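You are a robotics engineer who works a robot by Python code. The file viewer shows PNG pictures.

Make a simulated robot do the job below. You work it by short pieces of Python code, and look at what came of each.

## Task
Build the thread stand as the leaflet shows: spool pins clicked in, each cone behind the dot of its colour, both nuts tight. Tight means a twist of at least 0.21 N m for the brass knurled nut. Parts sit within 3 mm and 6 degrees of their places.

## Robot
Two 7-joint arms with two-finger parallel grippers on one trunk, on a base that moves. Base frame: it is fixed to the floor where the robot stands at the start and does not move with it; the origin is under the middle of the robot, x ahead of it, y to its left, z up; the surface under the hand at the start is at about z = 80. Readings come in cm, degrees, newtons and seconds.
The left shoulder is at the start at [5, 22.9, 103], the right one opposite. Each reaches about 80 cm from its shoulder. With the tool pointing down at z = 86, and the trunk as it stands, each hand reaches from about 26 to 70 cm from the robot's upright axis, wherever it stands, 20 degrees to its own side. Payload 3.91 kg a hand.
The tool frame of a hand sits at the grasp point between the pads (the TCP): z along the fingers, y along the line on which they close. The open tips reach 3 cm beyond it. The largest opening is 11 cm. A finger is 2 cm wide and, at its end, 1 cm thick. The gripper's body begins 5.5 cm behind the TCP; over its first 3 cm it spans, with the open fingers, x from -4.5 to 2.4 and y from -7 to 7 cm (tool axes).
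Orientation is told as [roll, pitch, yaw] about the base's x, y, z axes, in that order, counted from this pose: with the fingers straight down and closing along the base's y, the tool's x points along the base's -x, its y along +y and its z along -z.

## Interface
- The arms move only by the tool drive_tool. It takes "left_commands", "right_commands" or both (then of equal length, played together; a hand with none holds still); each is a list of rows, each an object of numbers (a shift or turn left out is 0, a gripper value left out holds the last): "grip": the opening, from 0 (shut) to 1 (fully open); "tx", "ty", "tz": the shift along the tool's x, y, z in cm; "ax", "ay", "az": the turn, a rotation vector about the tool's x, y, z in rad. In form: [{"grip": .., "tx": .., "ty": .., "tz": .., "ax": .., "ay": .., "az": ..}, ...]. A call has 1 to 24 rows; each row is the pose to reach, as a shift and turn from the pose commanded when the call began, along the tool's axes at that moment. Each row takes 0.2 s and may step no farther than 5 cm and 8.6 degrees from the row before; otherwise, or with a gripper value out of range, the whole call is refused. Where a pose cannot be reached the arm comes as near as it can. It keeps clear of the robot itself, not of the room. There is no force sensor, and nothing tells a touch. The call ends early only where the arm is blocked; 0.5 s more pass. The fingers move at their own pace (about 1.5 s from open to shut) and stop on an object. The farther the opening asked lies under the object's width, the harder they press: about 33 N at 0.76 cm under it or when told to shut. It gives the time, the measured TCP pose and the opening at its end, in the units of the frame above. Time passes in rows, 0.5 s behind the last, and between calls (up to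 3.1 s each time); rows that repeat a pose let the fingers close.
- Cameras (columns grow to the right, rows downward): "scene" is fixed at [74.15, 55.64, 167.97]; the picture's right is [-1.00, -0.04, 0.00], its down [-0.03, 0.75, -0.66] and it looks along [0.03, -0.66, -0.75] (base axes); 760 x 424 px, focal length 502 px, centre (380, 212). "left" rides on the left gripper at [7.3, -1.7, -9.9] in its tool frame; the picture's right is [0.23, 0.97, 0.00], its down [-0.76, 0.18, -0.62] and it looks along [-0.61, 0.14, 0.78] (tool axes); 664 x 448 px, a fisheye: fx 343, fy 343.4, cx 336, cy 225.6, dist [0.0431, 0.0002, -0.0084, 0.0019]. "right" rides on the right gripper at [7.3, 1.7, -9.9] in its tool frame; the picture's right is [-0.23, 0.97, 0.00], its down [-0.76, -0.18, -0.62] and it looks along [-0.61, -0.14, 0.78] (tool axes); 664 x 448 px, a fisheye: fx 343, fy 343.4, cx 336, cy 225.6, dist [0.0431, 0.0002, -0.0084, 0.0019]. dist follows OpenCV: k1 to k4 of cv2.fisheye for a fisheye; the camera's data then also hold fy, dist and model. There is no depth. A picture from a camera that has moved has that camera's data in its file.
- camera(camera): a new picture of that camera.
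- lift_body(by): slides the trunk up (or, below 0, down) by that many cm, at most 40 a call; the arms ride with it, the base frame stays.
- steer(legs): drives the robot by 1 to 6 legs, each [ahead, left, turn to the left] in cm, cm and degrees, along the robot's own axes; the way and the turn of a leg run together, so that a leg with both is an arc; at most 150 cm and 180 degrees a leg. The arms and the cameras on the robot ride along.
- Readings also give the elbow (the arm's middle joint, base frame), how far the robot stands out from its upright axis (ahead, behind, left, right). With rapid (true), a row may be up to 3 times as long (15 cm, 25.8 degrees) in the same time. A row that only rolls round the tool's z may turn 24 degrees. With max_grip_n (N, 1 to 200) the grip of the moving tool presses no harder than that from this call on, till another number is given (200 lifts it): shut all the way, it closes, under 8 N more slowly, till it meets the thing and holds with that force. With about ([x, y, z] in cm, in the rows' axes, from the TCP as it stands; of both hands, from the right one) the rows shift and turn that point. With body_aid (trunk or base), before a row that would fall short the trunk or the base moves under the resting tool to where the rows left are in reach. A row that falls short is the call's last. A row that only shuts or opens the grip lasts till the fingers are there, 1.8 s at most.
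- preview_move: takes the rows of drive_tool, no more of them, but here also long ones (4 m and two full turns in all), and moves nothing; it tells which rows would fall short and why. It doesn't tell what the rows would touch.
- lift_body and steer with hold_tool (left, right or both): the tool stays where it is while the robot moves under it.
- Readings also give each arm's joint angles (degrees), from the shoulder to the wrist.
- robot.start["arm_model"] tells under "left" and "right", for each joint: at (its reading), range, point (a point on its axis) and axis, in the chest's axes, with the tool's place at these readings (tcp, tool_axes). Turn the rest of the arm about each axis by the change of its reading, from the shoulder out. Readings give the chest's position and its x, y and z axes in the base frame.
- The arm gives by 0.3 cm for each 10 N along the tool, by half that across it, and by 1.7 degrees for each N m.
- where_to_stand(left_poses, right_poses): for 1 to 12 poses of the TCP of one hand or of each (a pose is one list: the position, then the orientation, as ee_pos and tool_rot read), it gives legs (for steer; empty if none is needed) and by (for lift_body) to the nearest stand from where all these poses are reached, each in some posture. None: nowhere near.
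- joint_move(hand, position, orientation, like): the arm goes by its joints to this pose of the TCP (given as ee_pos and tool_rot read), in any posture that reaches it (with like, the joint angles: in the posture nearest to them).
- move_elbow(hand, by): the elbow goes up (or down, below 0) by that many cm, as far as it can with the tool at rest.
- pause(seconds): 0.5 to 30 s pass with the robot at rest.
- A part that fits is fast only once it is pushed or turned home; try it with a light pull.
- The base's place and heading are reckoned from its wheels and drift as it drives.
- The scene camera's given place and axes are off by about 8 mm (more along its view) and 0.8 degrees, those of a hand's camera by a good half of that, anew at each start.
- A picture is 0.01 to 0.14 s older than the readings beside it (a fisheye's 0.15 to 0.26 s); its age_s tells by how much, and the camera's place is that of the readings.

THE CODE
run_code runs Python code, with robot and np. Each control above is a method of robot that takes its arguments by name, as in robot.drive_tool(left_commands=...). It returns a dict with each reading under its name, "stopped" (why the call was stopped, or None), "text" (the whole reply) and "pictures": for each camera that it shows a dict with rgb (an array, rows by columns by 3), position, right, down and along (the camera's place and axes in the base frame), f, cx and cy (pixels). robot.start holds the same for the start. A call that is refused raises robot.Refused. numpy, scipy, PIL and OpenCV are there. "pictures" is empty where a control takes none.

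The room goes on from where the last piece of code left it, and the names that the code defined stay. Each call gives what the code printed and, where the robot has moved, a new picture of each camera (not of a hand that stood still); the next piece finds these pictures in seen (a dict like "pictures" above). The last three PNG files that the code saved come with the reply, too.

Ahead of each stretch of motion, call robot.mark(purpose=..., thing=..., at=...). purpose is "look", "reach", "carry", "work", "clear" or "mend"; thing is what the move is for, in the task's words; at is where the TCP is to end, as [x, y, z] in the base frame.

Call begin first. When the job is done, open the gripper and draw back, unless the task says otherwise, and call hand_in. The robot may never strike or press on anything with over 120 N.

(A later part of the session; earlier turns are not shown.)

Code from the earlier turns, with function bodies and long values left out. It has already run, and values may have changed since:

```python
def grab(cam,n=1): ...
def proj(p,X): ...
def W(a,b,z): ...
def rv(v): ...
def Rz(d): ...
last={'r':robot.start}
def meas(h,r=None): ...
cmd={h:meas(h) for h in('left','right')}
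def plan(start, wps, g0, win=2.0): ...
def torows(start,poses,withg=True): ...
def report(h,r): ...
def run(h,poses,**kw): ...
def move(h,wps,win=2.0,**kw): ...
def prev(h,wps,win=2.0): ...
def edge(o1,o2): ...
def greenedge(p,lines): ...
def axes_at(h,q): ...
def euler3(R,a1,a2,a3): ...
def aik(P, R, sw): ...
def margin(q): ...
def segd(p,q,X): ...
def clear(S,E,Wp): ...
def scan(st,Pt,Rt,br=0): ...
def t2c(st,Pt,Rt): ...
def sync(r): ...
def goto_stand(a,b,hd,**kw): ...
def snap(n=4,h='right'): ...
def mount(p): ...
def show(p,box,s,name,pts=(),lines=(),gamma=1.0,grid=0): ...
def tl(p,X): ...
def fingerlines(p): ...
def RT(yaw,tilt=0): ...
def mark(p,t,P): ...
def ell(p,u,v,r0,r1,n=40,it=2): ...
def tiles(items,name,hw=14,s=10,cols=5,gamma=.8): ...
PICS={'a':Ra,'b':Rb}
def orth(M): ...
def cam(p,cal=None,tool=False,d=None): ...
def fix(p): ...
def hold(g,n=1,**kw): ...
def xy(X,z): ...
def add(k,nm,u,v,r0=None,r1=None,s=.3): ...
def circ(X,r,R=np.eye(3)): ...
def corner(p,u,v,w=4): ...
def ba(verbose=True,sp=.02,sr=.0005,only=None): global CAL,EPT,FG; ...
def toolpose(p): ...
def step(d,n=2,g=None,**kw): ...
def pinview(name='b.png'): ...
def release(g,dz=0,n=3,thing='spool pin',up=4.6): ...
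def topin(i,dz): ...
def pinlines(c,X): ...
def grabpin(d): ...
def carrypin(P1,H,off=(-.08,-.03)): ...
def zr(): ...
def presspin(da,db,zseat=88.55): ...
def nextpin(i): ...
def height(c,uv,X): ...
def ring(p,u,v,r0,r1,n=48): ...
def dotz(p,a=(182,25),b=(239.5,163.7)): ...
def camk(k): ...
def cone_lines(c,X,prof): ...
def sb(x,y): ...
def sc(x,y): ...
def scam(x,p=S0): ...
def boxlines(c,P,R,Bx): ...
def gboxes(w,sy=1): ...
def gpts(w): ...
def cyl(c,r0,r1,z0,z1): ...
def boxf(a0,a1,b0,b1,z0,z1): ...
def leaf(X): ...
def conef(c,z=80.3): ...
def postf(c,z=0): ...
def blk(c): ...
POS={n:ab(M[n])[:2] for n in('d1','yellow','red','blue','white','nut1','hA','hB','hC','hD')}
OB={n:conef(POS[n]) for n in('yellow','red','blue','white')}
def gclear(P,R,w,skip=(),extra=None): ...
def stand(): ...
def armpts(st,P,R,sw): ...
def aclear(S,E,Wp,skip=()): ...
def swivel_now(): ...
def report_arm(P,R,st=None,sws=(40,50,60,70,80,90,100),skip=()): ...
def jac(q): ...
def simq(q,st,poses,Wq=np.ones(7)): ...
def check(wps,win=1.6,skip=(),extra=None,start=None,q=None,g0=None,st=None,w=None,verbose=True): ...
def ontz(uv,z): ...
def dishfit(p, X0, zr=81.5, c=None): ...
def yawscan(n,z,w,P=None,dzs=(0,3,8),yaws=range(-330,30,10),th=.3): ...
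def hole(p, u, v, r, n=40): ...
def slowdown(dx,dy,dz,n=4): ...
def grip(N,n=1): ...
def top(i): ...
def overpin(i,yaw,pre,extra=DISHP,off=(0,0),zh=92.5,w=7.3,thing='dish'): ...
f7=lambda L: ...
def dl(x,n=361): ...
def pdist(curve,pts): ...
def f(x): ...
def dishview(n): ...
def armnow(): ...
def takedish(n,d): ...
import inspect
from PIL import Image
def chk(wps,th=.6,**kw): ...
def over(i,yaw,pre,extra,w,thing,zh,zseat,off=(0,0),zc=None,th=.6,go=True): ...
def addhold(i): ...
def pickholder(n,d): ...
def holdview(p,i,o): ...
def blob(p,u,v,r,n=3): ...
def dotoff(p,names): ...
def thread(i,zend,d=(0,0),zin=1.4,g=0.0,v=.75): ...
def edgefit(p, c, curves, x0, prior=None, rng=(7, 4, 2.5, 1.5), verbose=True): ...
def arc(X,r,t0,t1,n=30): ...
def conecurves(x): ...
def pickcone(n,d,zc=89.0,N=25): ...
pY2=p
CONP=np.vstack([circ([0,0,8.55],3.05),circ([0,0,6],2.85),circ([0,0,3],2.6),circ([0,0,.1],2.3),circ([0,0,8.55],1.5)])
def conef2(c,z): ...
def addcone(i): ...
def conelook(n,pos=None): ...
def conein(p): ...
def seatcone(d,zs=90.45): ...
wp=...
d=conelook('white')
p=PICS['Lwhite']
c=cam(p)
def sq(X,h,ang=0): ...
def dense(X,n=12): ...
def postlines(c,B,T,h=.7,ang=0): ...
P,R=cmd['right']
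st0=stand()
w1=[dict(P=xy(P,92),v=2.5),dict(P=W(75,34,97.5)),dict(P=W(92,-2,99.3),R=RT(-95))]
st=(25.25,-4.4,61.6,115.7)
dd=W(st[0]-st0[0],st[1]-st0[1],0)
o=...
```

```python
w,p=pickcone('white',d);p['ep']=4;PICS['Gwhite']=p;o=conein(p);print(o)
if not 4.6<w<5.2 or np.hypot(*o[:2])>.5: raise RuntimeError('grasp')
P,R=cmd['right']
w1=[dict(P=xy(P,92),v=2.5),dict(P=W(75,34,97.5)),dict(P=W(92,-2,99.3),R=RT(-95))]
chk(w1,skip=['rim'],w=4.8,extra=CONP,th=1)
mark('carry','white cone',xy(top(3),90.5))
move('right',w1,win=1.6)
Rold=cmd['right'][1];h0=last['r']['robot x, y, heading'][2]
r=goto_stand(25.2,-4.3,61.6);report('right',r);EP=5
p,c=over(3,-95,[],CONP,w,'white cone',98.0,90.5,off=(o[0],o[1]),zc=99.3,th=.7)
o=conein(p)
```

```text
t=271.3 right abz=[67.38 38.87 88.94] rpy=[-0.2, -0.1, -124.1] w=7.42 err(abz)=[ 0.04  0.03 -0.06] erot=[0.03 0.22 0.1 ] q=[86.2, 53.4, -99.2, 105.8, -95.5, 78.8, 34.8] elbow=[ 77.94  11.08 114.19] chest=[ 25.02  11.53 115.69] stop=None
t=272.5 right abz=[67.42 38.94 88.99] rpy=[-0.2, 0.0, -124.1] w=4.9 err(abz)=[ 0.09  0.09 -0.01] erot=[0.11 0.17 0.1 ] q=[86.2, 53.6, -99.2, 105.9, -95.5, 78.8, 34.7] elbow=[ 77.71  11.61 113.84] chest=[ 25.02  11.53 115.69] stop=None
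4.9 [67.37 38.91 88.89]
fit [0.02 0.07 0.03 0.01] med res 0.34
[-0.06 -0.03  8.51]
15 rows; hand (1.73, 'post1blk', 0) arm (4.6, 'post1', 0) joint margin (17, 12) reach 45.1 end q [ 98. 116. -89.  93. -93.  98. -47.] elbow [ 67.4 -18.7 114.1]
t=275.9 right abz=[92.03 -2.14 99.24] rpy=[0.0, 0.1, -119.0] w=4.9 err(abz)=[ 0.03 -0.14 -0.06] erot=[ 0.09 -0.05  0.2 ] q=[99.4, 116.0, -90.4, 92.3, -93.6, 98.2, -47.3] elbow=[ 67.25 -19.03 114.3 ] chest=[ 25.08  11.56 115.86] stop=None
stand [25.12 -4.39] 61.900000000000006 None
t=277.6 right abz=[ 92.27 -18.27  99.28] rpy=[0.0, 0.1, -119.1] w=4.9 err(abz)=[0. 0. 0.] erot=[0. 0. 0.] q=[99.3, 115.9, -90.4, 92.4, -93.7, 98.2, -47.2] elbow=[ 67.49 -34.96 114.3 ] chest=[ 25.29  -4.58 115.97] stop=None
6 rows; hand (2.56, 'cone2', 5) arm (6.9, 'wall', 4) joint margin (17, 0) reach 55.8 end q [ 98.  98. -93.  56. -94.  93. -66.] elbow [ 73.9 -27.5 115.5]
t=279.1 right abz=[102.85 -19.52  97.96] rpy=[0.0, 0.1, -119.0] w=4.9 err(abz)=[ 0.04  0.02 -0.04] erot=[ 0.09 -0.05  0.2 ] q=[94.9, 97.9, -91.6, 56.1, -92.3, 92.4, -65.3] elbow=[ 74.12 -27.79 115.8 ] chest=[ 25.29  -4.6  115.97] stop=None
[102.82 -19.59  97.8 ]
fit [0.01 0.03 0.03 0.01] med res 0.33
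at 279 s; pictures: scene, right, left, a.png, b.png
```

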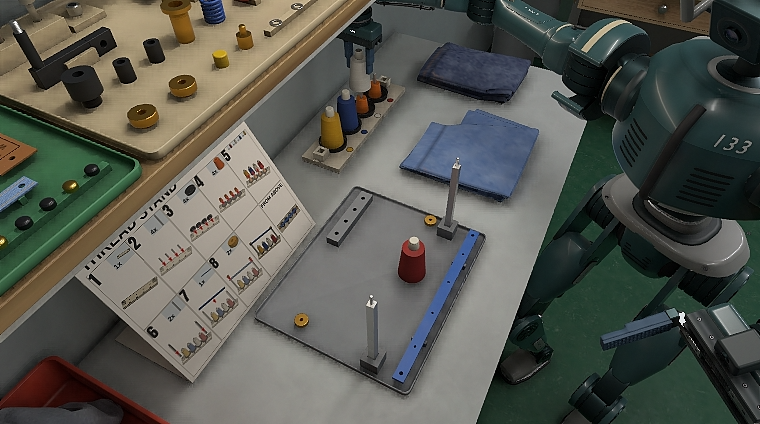

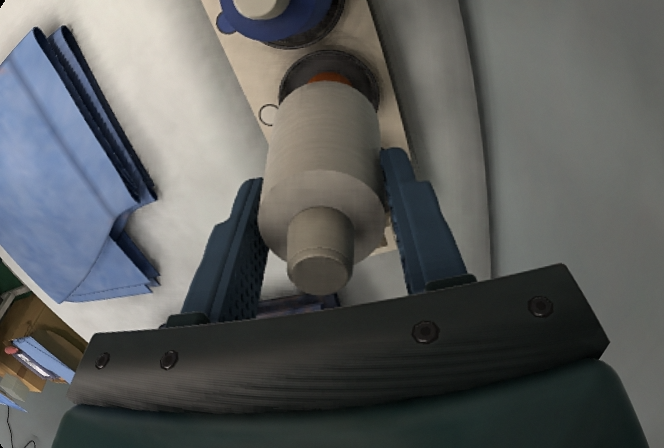

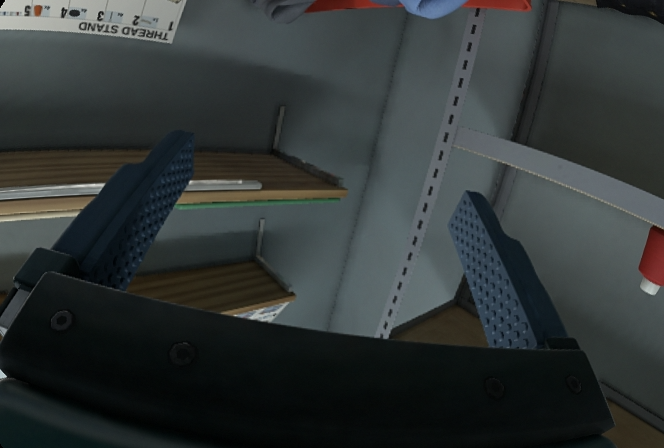

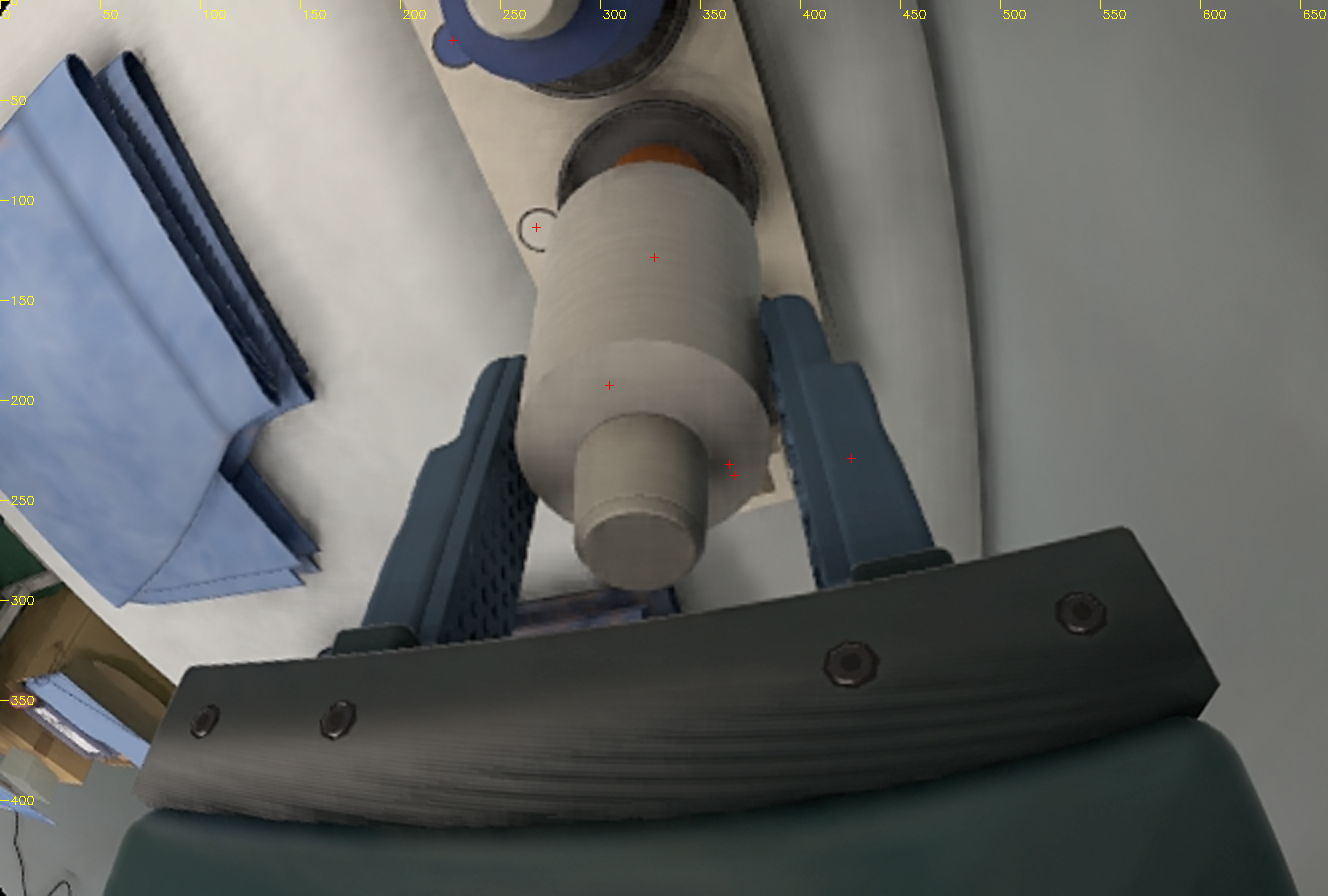

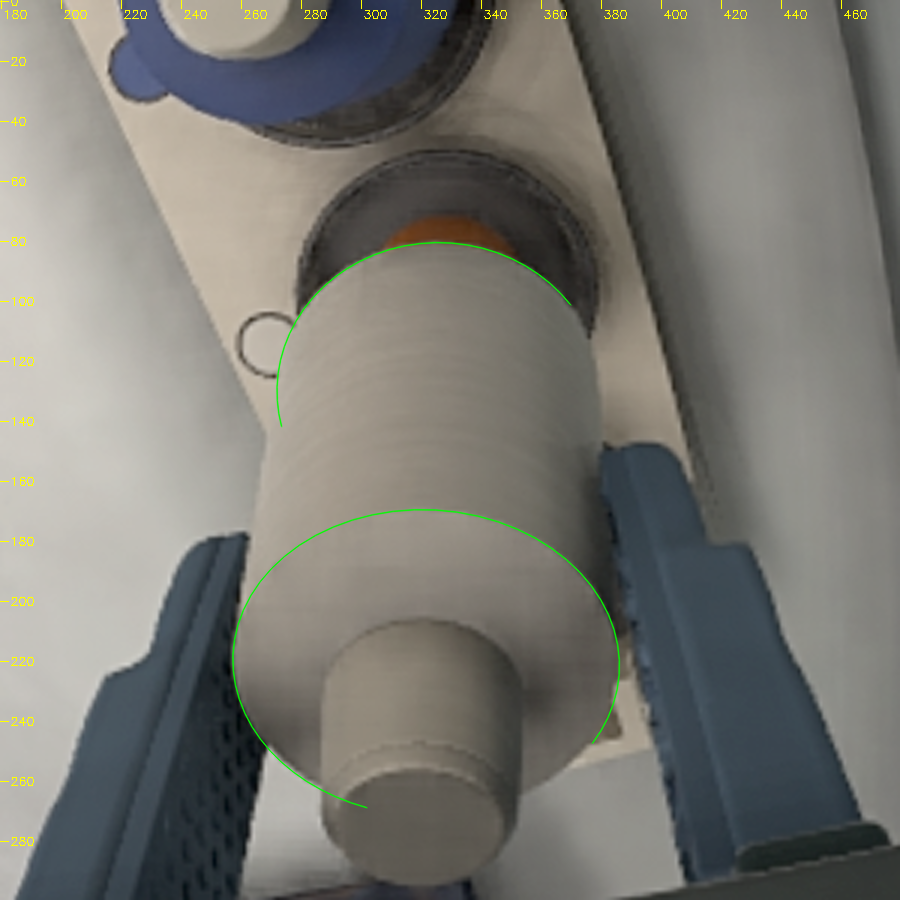

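```python
seatcone((.1,-.1),90.5)
```

```text
t=281.2 right abz=[102.91 -19.54  90.56] rpy=[0.1, 0.1, -119.1] w=4.9 err(abz)=[0.   0.1  0.06] erot=[ 0.04 -0.14  0.1 ] q=[87.8, 96.1, -103.3, 53.9, -80.4, 77.7, -66.7] elbow=[ 74.44 -27.14 115.5 ] chest=[ 25.25  -4.61 115.98] stop=None
e 0.10000000000000853
fit [-0.    0.02  0.04  0.  ] med res 0.24
at 281 s; pictures: scene, right, b.png, a.png
```

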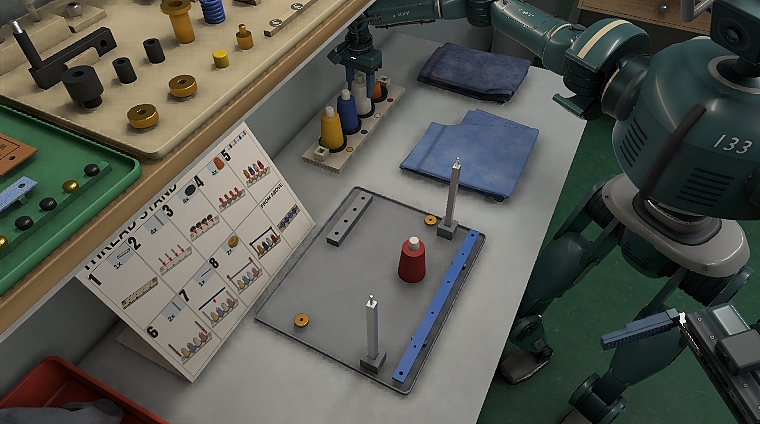

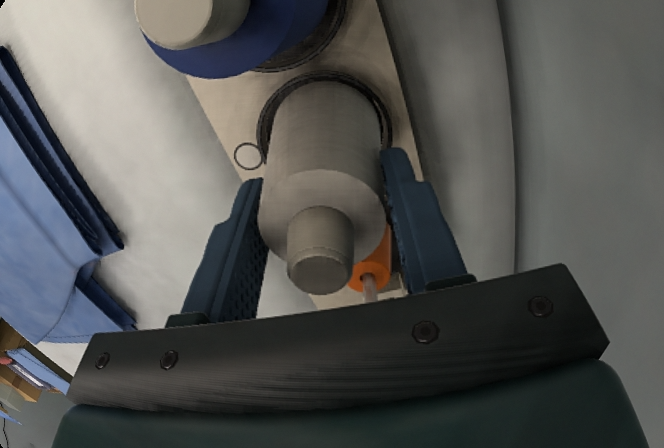

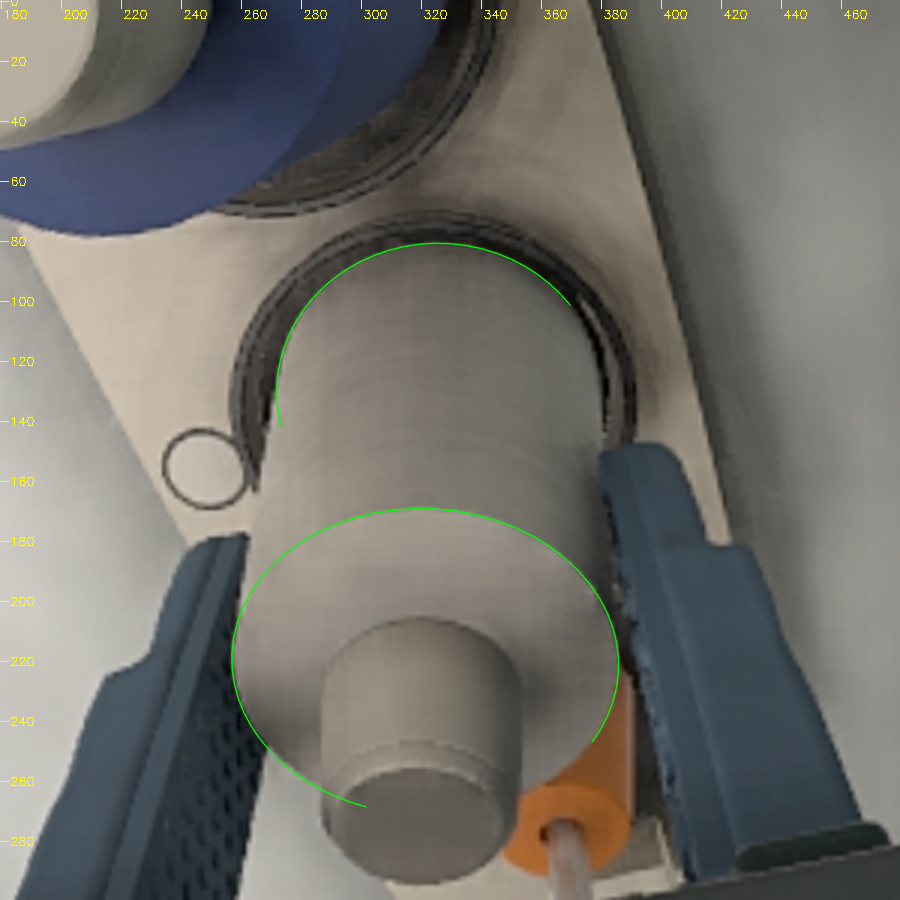

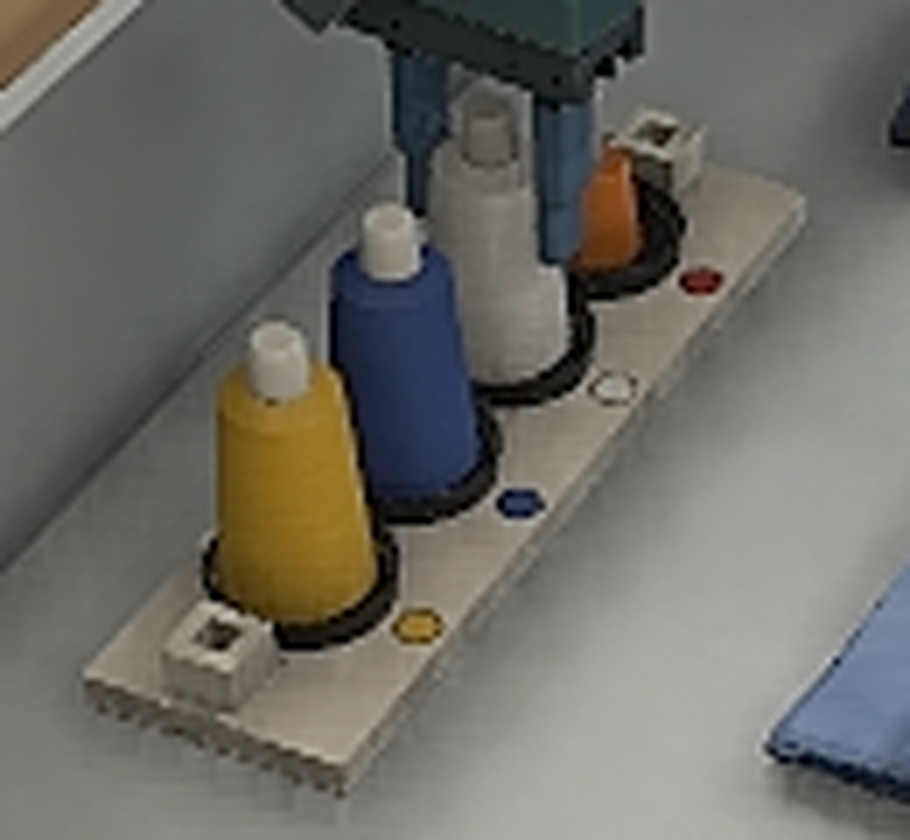

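```python
addcone(3)
P,R=cmd['right']
wp=[dict(P=xy(P,96.5),g=.68,v=3.5),dict(P=W(94,-12,98.5)),dict(P=W(77,21,98),R=RT(-90)),dict(P=W(*POS['red'],97),v=3),dict(P=W(*POS['red'],93.3),v=2)]
o=chk(wp,g0=.68,th=.5);chk(wp,g0=.68,skip=['cone3','red'],th=1.8)
check([dict(P=W(*POS['red'],89))],**o,skip=['red'])
```

```text
21 rows; hand (1.06, 'cone3', 0) arm (6.8, 'wall', 0) joint margin (22, 4) reach 56.2 end q [ 87.  53. -93. 106. -93.  85.  25.] elbow [ 78.   -4.3 114.8]
21 rows; hand (2.72, 'cone2', 4) arm (6.8, 'wall', 0) joint margin (22, 4) reach 56.2 end q [ 87.  53. -93. 106. -93.  85.  25.] elbow [ 78.   -4.3 114.8]
3 rows; hand (4.24, 'bar', 2) arm (5.5, 'post2', 2) joint margin (31, 0) reach 40.5 end q [ 83.  53. -95. 104. -97.  80.  25.] elbow [ 77.9  -4.  113.2]
at 281 s; pictures: none, as the robot has not moved
```

```python
run('right',release(.68,0,n=2,thing='white cone',up=6))
mark('reach','red cone',W(*POS['red'],89))
move('right',wp,win=1.6)
d=conelook('red')
```

```text
t=282.2 right abz=[102.87 -19.57  90.42] rpy=[0.1, 0.1, -119.1] w=7.48 err(abz)=[-0.04  0.07 -0.08] erot=[ 0.04 -0.14  0.1 ] q=[87.8, 96.1, -103.5, 54.0, -80.3, 77.5, -66.7] elbow=[ 74.44 -27.14 115.5 ] chest=[ 25.27  -4.59 115.97] stop=None
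t=286.8 right abz=[67.3  23.75 93.39] rpy=[-0.2, 0.2, -114.4] w=7.48 err(abz)=[-0.06  0.03  0.09] erot=[ 0.26  0.1  -0.2 ] q=[90.0, 52.4, -97.3, 105.6, -92.0, 82.8, 25.2] elbow=[ 78.02  -4.44 115.96] chest=[ 25.17  -4.79 116.25] stop=None
[67.17 23.71 93.29]
fit [67.27 23.48] med res 0.21
d [ 0.11 -0.22]
at 287 s; pictures: scene, right, a.png
```

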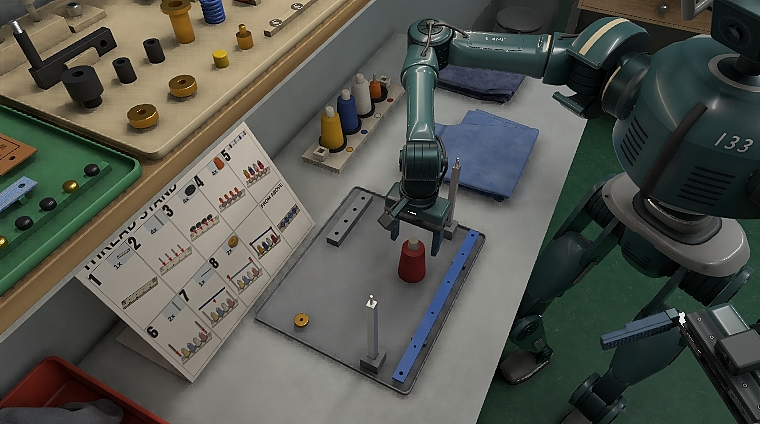

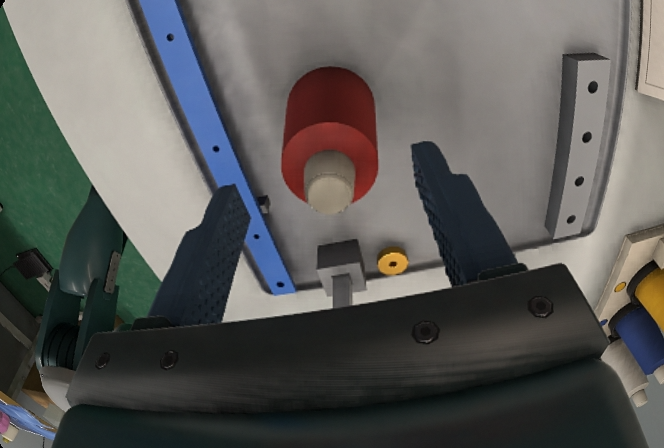

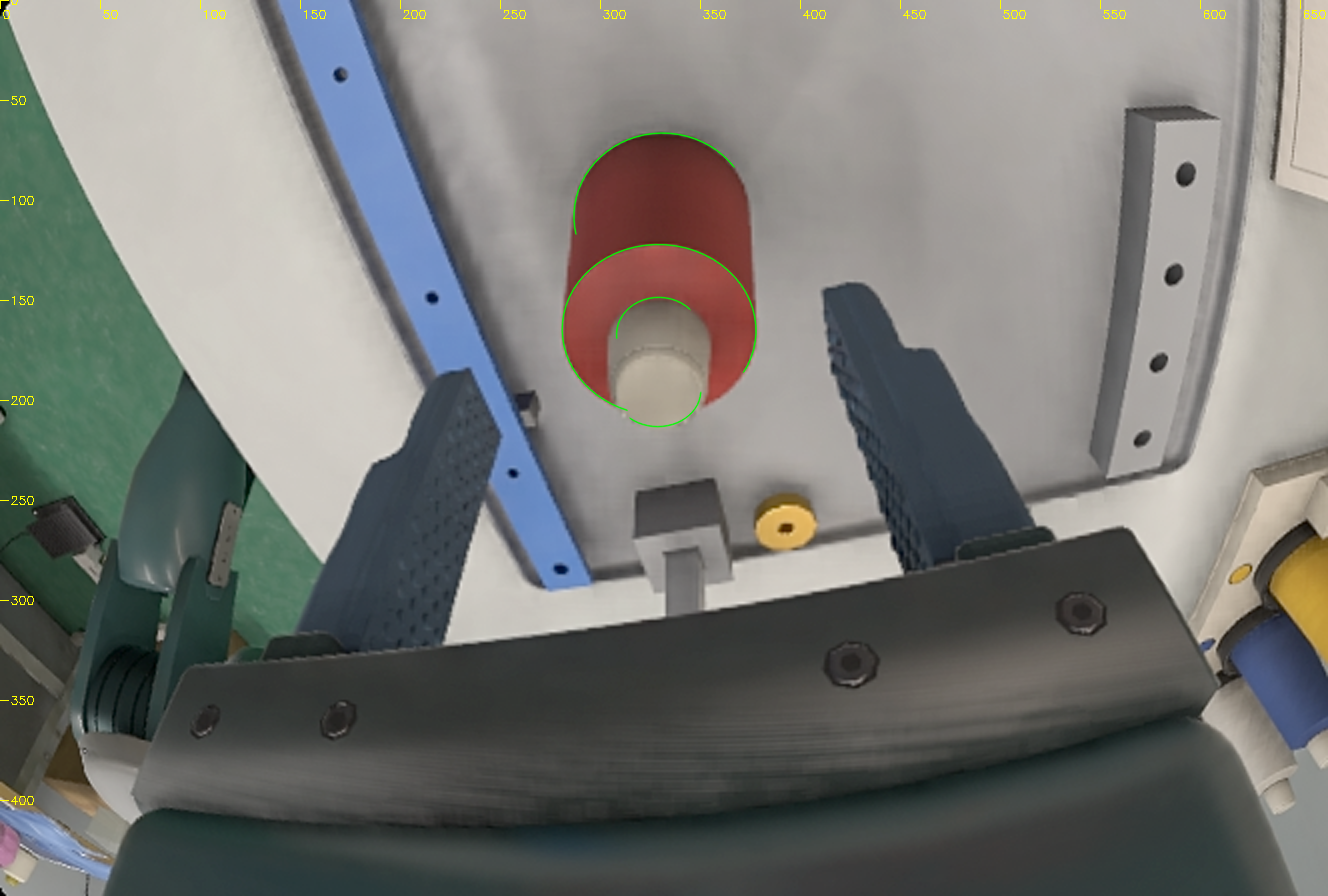

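```python
w,p=pickcone('red',d*.8);p['ep']=5;PICS['Gred']=p;o=conein(p);print(o)
if not 4.6<w<5.2 or np.hypot(*o[:2])>.5: raise RuntimeError('grasp')
P,R=cmd['right']
pre=[dict(P=xy(P,92),v=2.5),dict(P=W(77,20,97.5)),dict(P=W(91,-18,99.3)),dict(P=W(96,-26.5,99.3))]
p,c=over(4,-95,pre,CONP,w,'red cone',98.0,90.5,off=(o[0]+.02,o[1]),zc=99.3,th=.7)
o=conein(p)
```

```text
t=288.0 right abz=[67.32 23.61 89.1 ] rpy=[-0.2, 0.2, -114.4] w=7.48 err(abz)=[-0.12  0.07  0.1 ] erot=[ 0.26  0.1  -0.2 ] q=[85.3, 51.8, -99.0, 104.1, -96.1, 78.2, 25.0] elbow=[ 77.86  -3.99 114.06] chest=[ 25.17  -4.79 116.25] stop=None
t=289.2 right abz=[67.32 23.6  89.09] rpy=[0.0, 0.3, -114.4] w=4.76 err(abz)=[-0.12  0.06  0.09] erot=[ 0.27 -0.12 -0.2 ] q=[85.2, 51.8, -99.0, 104.1, -96.1, 78.2, 25.0] elbow=[ 77.86  -3.99 114.06] chest=[ 25.17  -4.79 116.25] stop=None
4.76 [67.37 23.49 88.9 ]
fit [-0.1   0.02 -0.03  0.02] med res 0.3
[-0.18 -0.08  8.51]
21 rows; hand (2.55, 'cone3', 18) arm (6.2, 'post2', 0) joint margin (18, 13) reach 57.7 end q [ 96. 102. -91.  46. -94.  93. -78.] elbow [ 72.8 -29.  115.8]
t=293.9 right abz=[102.77 -27.54  97.92] rpy=[0.0, -0.1, -119.2] w=4.76 err(abz)=[-0.07  0.03 -0.08] erot=[-0.09  0.05 -0.  ] q=[96.9, 101.6, -91.4, 47.5, -94.7, 93.0, -77.5] elbow=[ 72.77 -29.47 115.58] chest=[ 25.2   -4.76 116.  ] stop=None
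[102.76 -27.51  97.81]
fit [-0.09  0.02 -0.03  0.01] med res 0.34
at 294 s; pictures: scene, right, a.png, b.png
```

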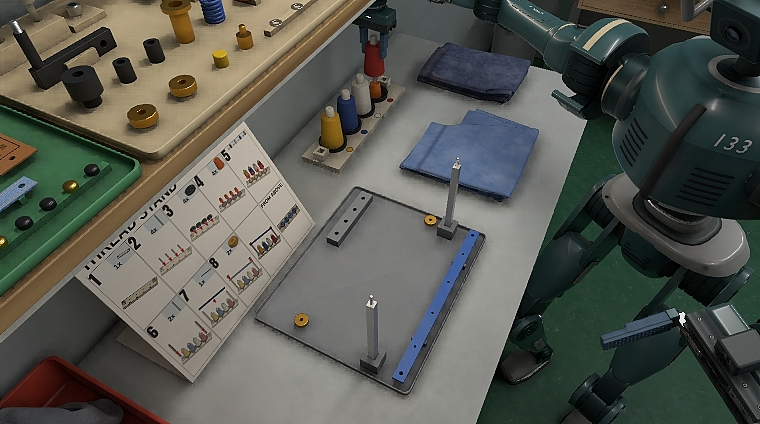

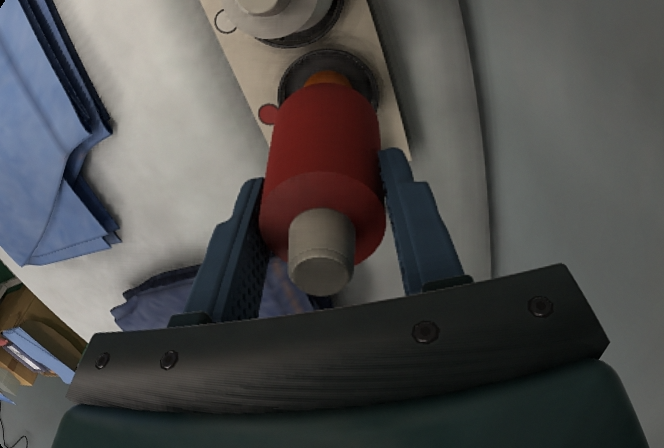

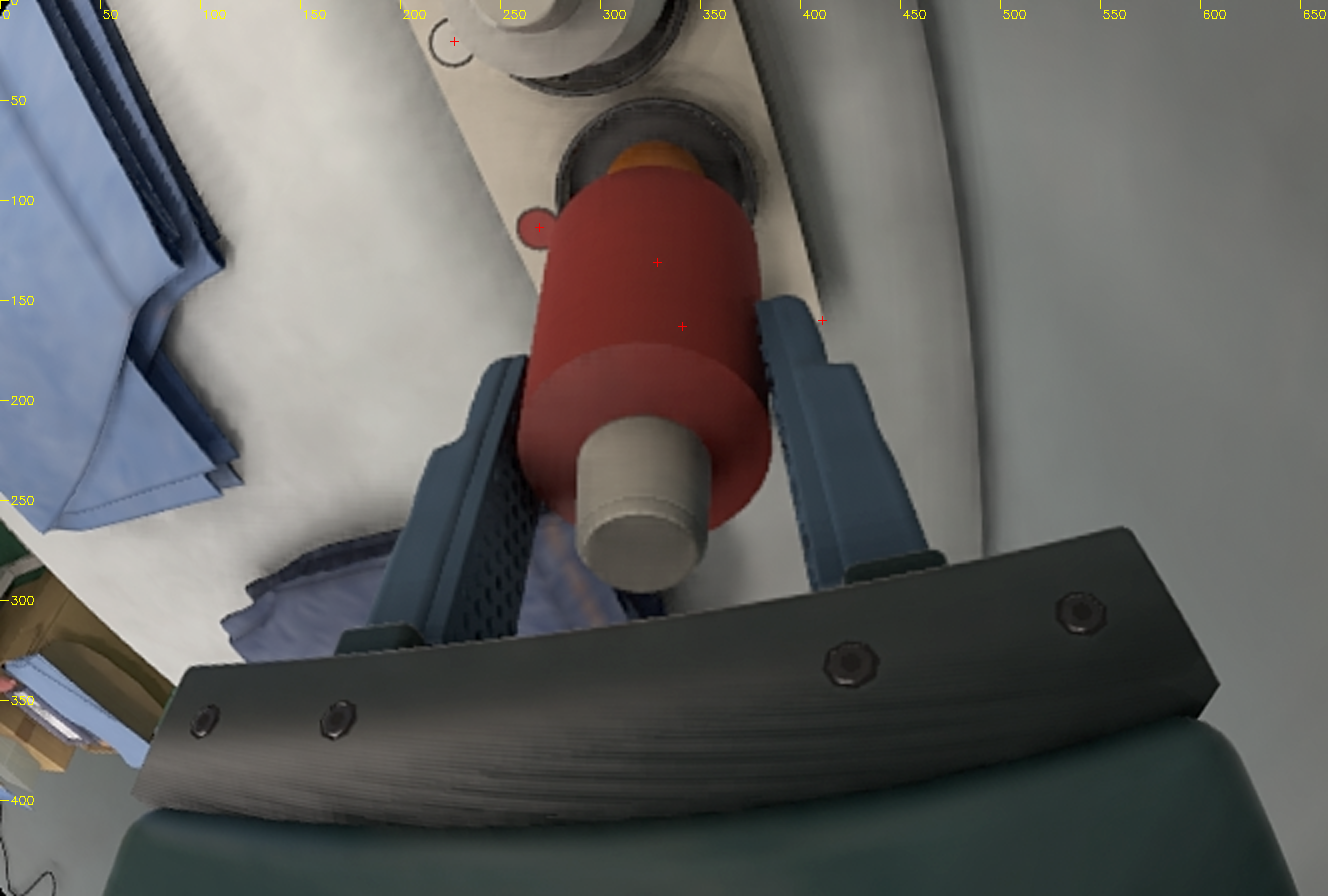

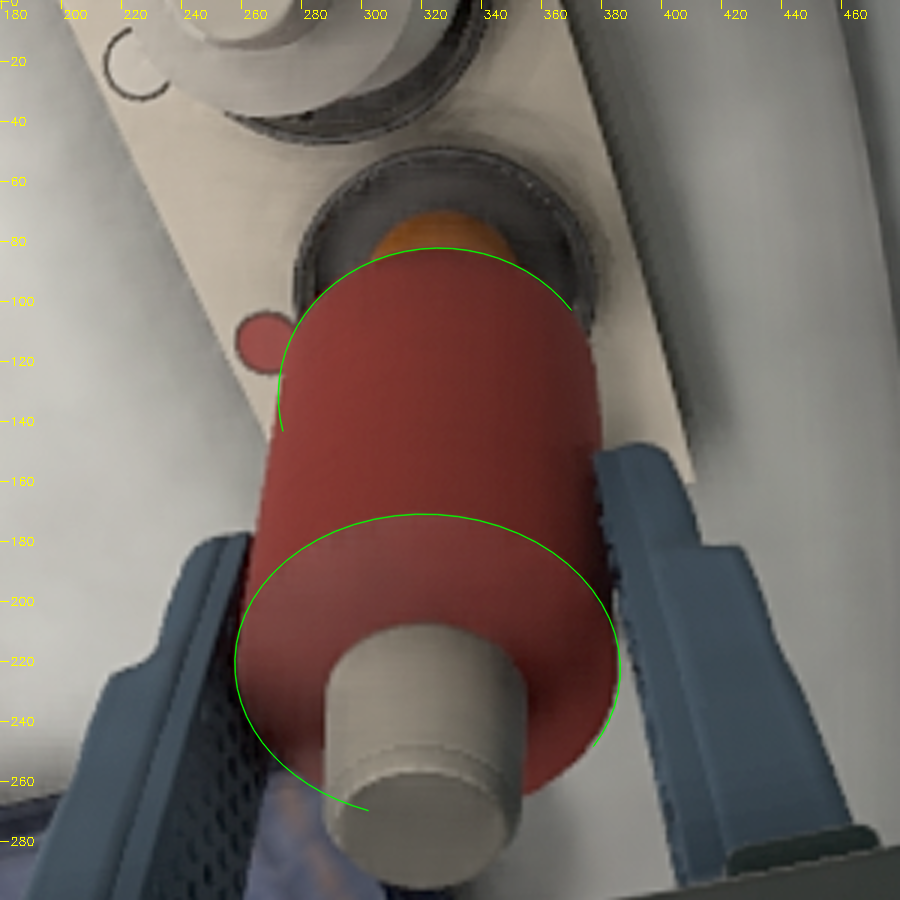

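```python
seatcone((0,-.03),90.5)
```

```text
t=295.9 right abz=[102.83 -27.64  90.61] rpy=[0.1, 0.0, -119.2] w=4.76 err(abz)=[-0.02 -0.04  0.11] erot=[-0.05 -0.09 -0.  ] q=[94.1, 100.0, -109.5, 45.5, -79.5, 78.5, -78.8] elbow=[ 73.44 -28.8  115.13] chest=[ 25.17  -4.75 116.  ] stop=None
e 0.18999999999999773
fit [ 0.31  0.02 -0.03  0.02] med res 0.55
at 296 s; pictures: scene, right, b.png, a.png
```

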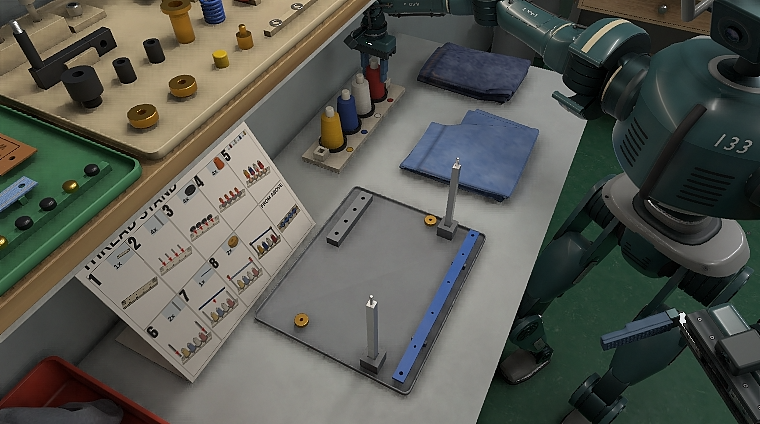

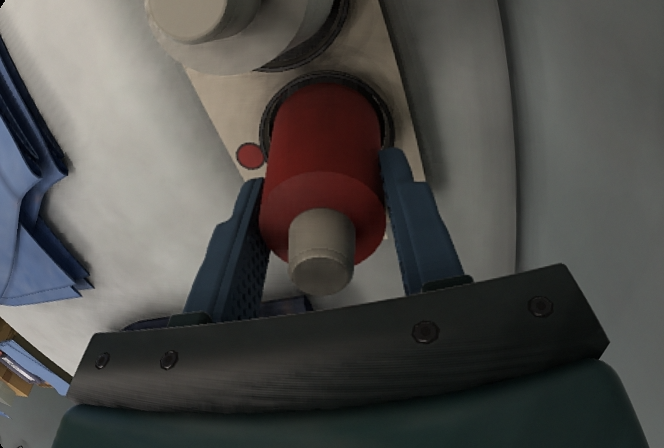

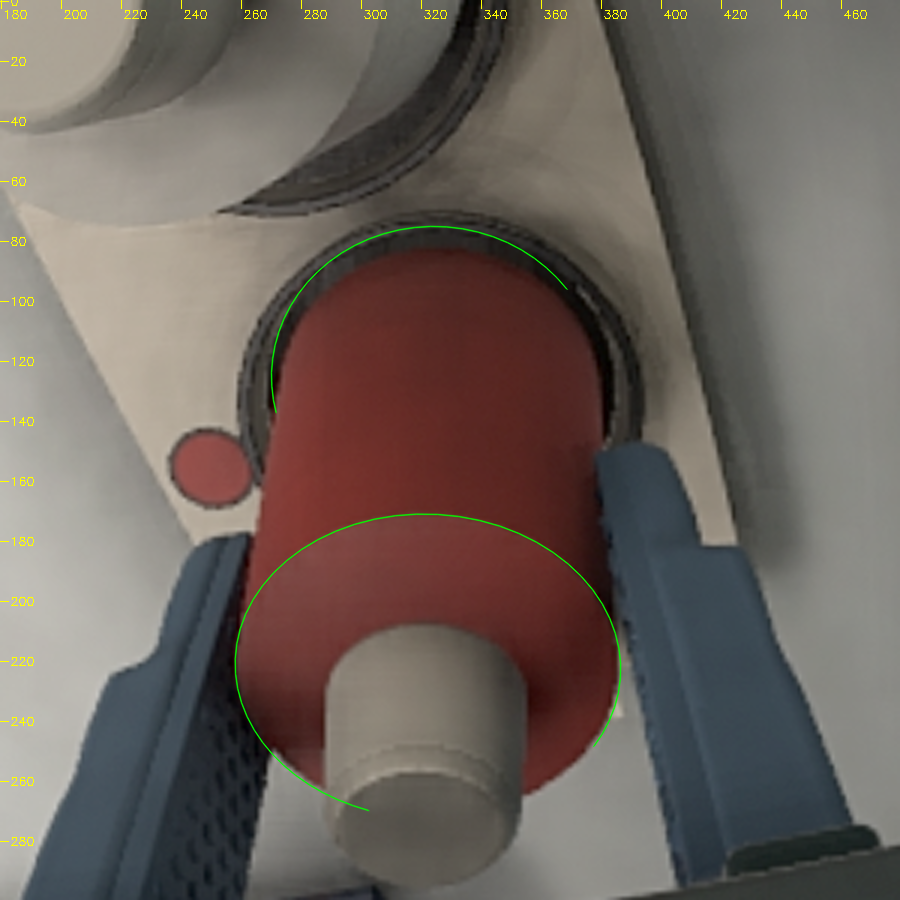

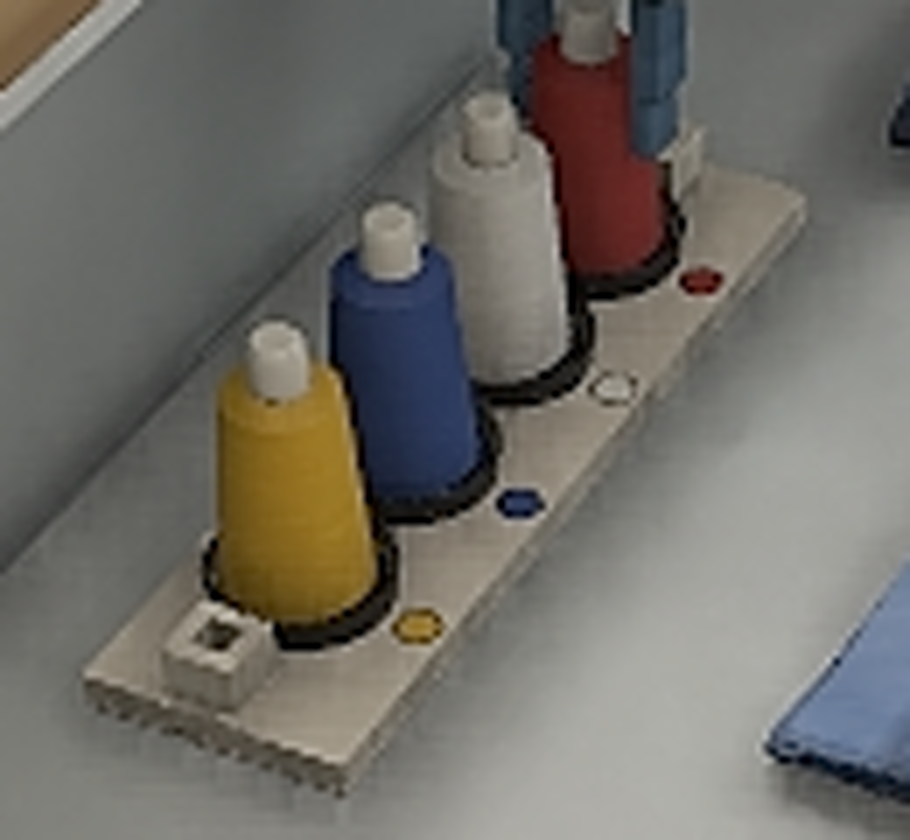

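```python
addcone(4)
pY2['ep']=4;PICS['Y2']=pY2
ims=[]
for k,n,box in [('hB','post1',(0,130,240,448)),('Gwhite','post1',(0,0,300,448)),('Y','post2',(0,120,240,448)),('Y2','post2',(0,130,240,448))]:
    p=PICS[k];c=cam(p)
    ims.append(show(p,box,3,None,lines=postlines(c,W(*POS[n],83.1),W(*POS[n],100.4))+[proj(c,dense(sq(W(*POS[n],83.1),1.75)))],grid=50,gamma=.7))
def hcat(ims):
    H=max(i.shape[0] for i in ims);return np.hstack([np.pad(i,((0,H-i.shape[0]),(0,4),(0,0))) for i in ims])
Image.fromarray(hcat(ims[:2])).save('a.png');Image.fromarray(hcat(ims[2:])).save('b.png')
```

```text
at 296 s; pictures: a.png, b.png
```

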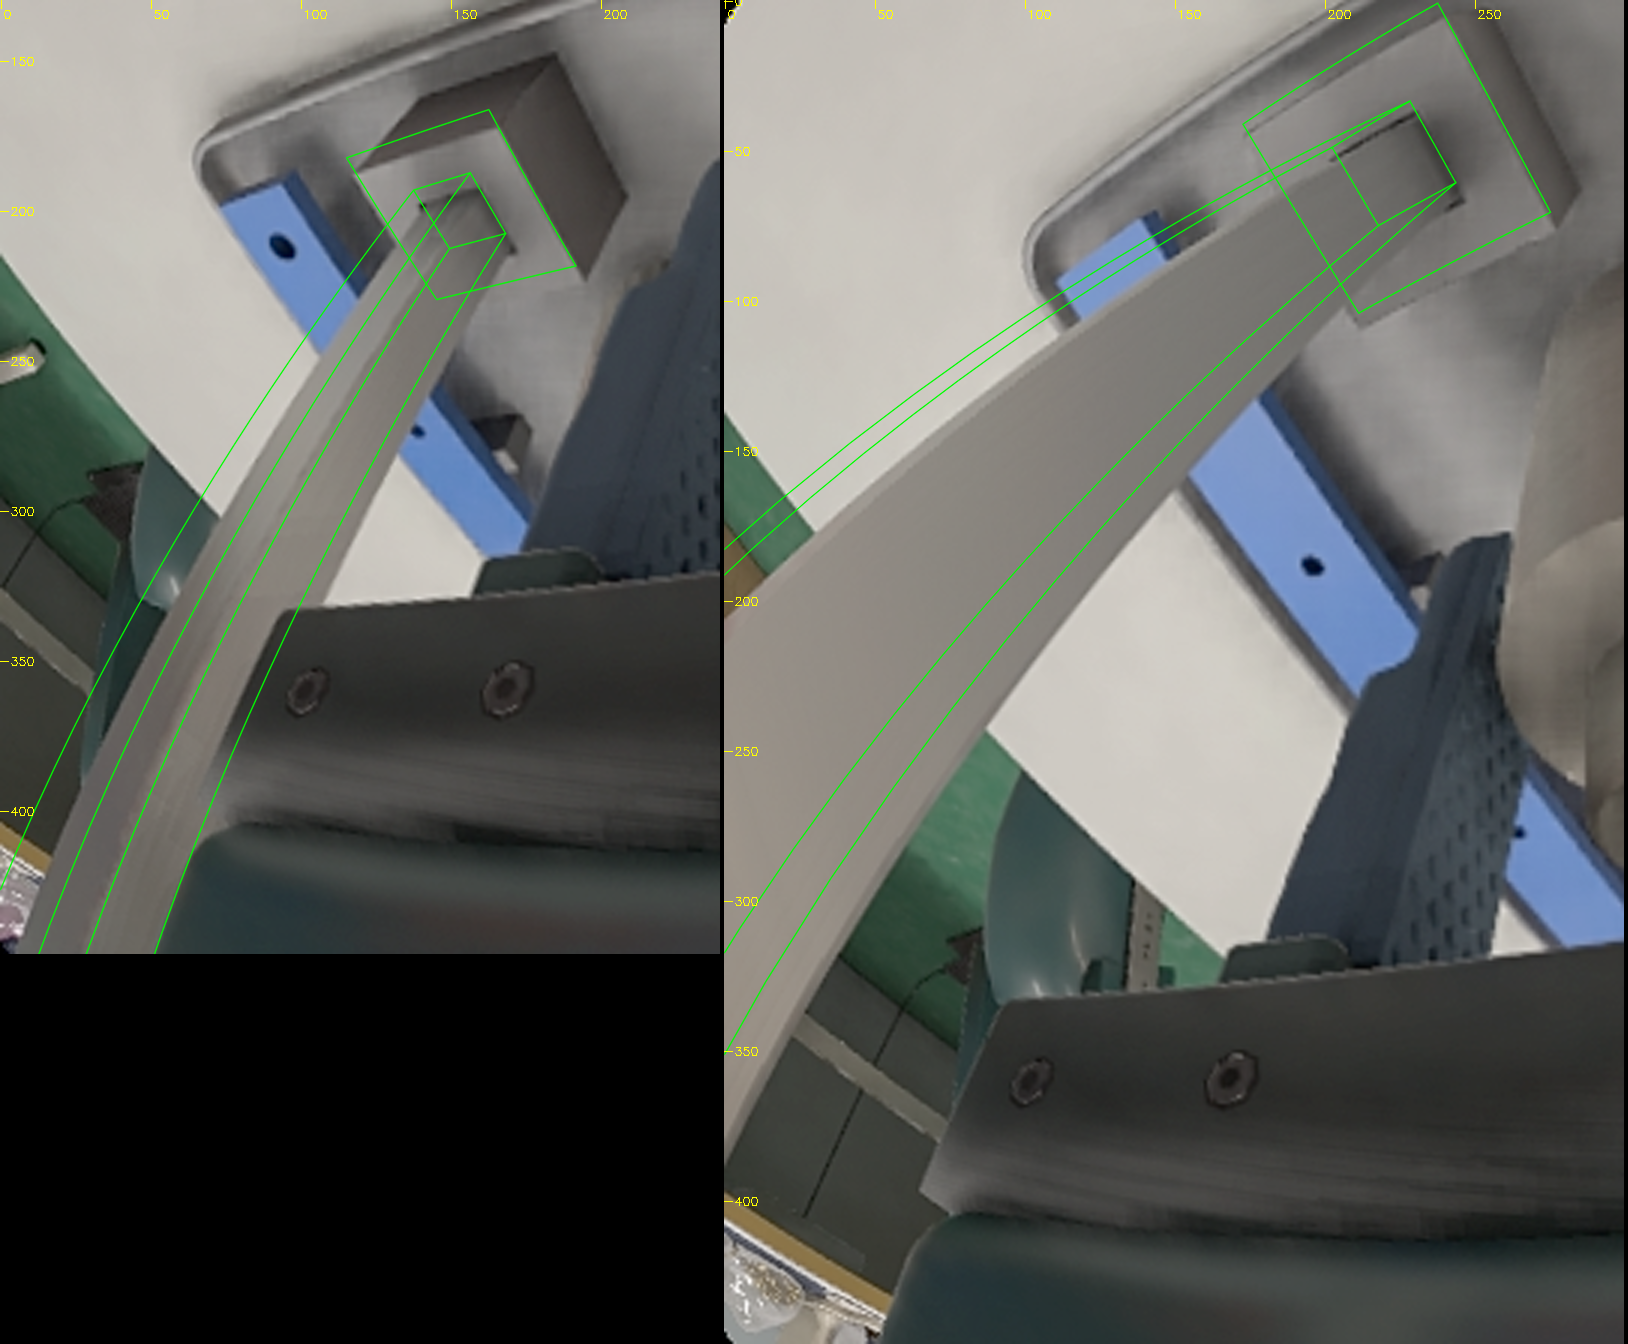

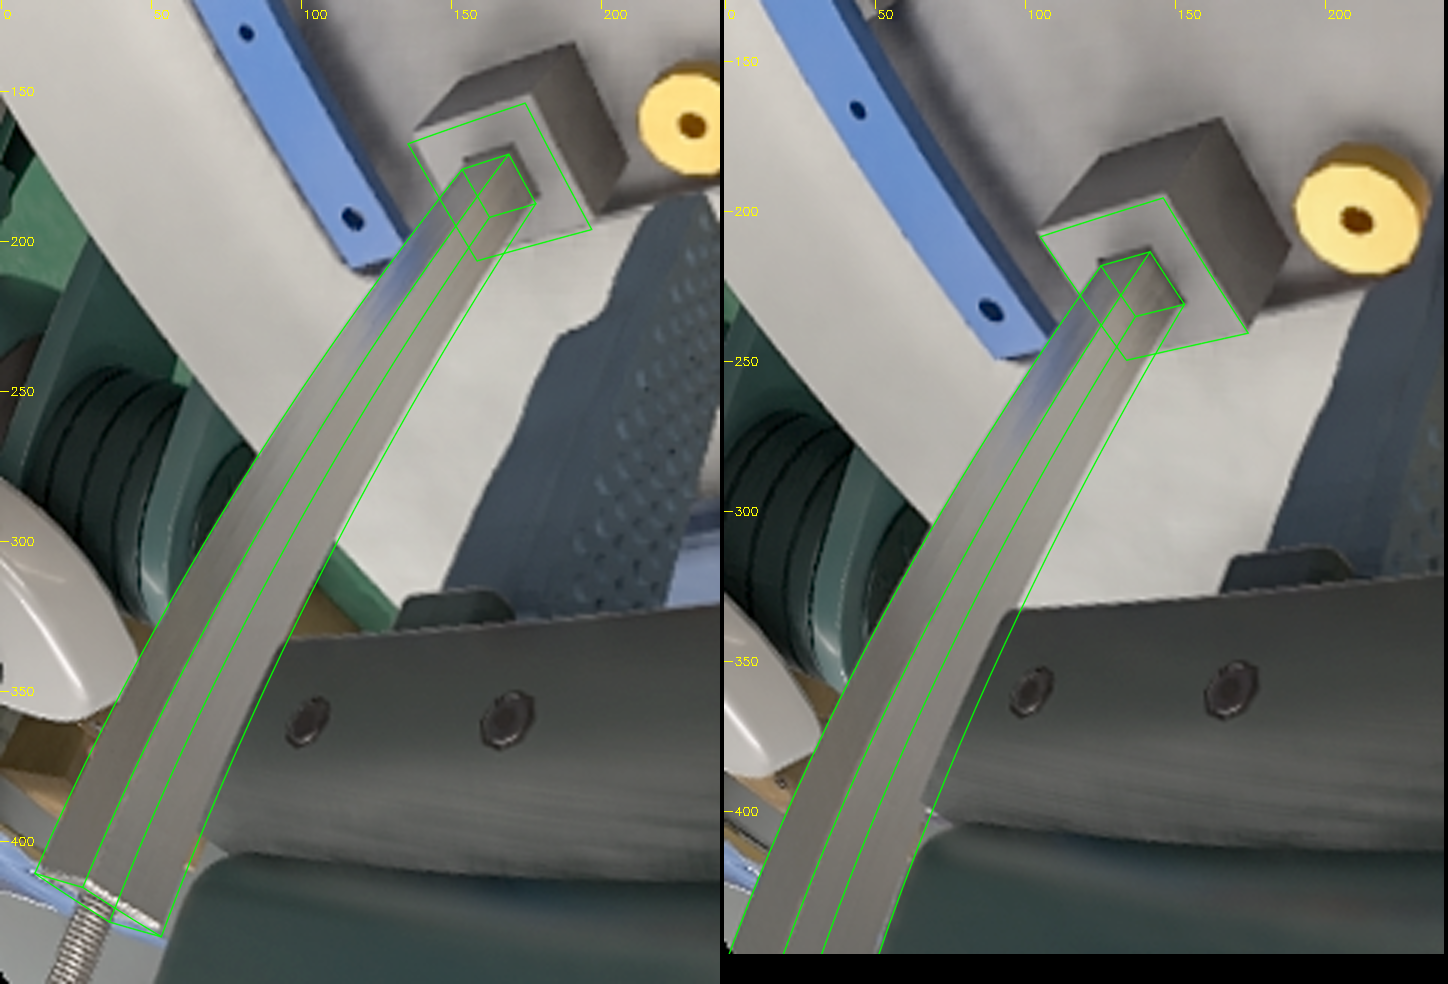

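```python
POS['post1']=np.array([65.35,45.05]);POS['post2']=np.array([64.8,10.1])
for n in('post1','post2'):OB[n]=postf(POS[n])
POSTP=np.array([[sx*.7,sy*.7,z] for sx in(-1,1) for sy in(-1,1) for z in np.arange(3,18.1,1.5)])
P,R=cmd['right']
wp=[dict(P=xy(P,96.5),g=.68,v=3.5),dict(P=W(93,-19,100),g=.36),dict(P=W(75,5,106.8),R=RT(-90)),dict(P=W(*POS['post2'],106.8),v=3),dict(P=W(*POS['post2'],103.3),v=2)]
o=chk(wp,g0=.68,th=.5);chk(wp,g0=.68,skip=['cone4'],th=.5)
o=check([dict(P=W(*POS['post2'],98.3))],**o)
s1,s2=POS['s1'],POS['s2']
o=check([dict(P=W(*POS['post2'],103.5),v=1.2),dict(P=W(72,2,104)),dict(P=W(92,-30,103.8)),dict(P=W(*s2,103.5)),dict(P=W(*s2,101.8),v=1),dict(P=W(*s2,99),v=1)],**o,skip=['post2','post2blk','s2','plate','rim'],extra=POSTP,w=1.4)
OB['P2']=postf(s2,.7)
o=check([dict(P=W(*s2,101),g=.36),dict(P=W(102.7,-27,104)),dict(P=W(94,-15,105)),dict(P=W(72,30,107)),dict(P=W(*POS['post1'],106.8)),dict(P=W(*POS['post1'],98.3))],**o,skip=['post2'])
o=check([dict(P=W(*POS['post1'],103.5),v=1.2),dict(P=W(70,36,104)),dict(P=W(92,4,103.8)),dict(P=W(*s1,103.5)),dict(P=W(*s1,101.8),v=1),dict(P=W(*s1,99),v=1)],**o,skip=['post2','post1','post1blk','s1','plate','rim'],extra=POSTP,w=1.4)
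OB.pop('P2')
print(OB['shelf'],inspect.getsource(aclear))
```

```text
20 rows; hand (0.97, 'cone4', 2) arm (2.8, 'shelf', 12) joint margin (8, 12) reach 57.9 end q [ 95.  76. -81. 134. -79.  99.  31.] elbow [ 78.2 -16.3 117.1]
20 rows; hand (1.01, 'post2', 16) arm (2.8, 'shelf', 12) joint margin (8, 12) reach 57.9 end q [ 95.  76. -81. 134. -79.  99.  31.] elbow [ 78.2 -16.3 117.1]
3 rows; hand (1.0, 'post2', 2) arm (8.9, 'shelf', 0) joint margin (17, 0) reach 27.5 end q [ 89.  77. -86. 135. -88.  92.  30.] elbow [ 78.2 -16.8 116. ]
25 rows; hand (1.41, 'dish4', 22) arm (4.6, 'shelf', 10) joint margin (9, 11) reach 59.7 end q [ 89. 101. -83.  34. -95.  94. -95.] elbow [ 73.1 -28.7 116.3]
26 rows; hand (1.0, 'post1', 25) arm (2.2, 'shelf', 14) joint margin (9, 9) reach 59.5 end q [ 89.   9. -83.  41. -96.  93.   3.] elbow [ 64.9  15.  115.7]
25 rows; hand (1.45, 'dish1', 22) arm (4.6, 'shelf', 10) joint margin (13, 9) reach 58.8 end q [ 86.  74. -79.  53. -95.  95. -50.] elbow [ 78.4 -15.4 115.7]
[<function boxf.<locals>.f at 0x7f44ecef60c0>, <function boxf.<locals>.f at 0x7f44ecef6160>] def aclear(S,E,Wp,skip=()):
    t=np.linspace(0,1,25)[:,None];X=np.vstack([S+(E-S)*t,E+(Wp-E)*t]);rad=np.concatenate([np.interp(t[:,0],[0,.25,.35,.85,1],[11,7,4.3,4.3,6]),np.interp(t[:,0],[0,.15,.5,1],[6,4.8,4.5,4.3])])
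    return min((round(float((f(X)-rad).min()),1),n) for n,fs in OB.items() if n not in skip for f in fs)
at 296 s; pictures: none, as the robot has not moved
```

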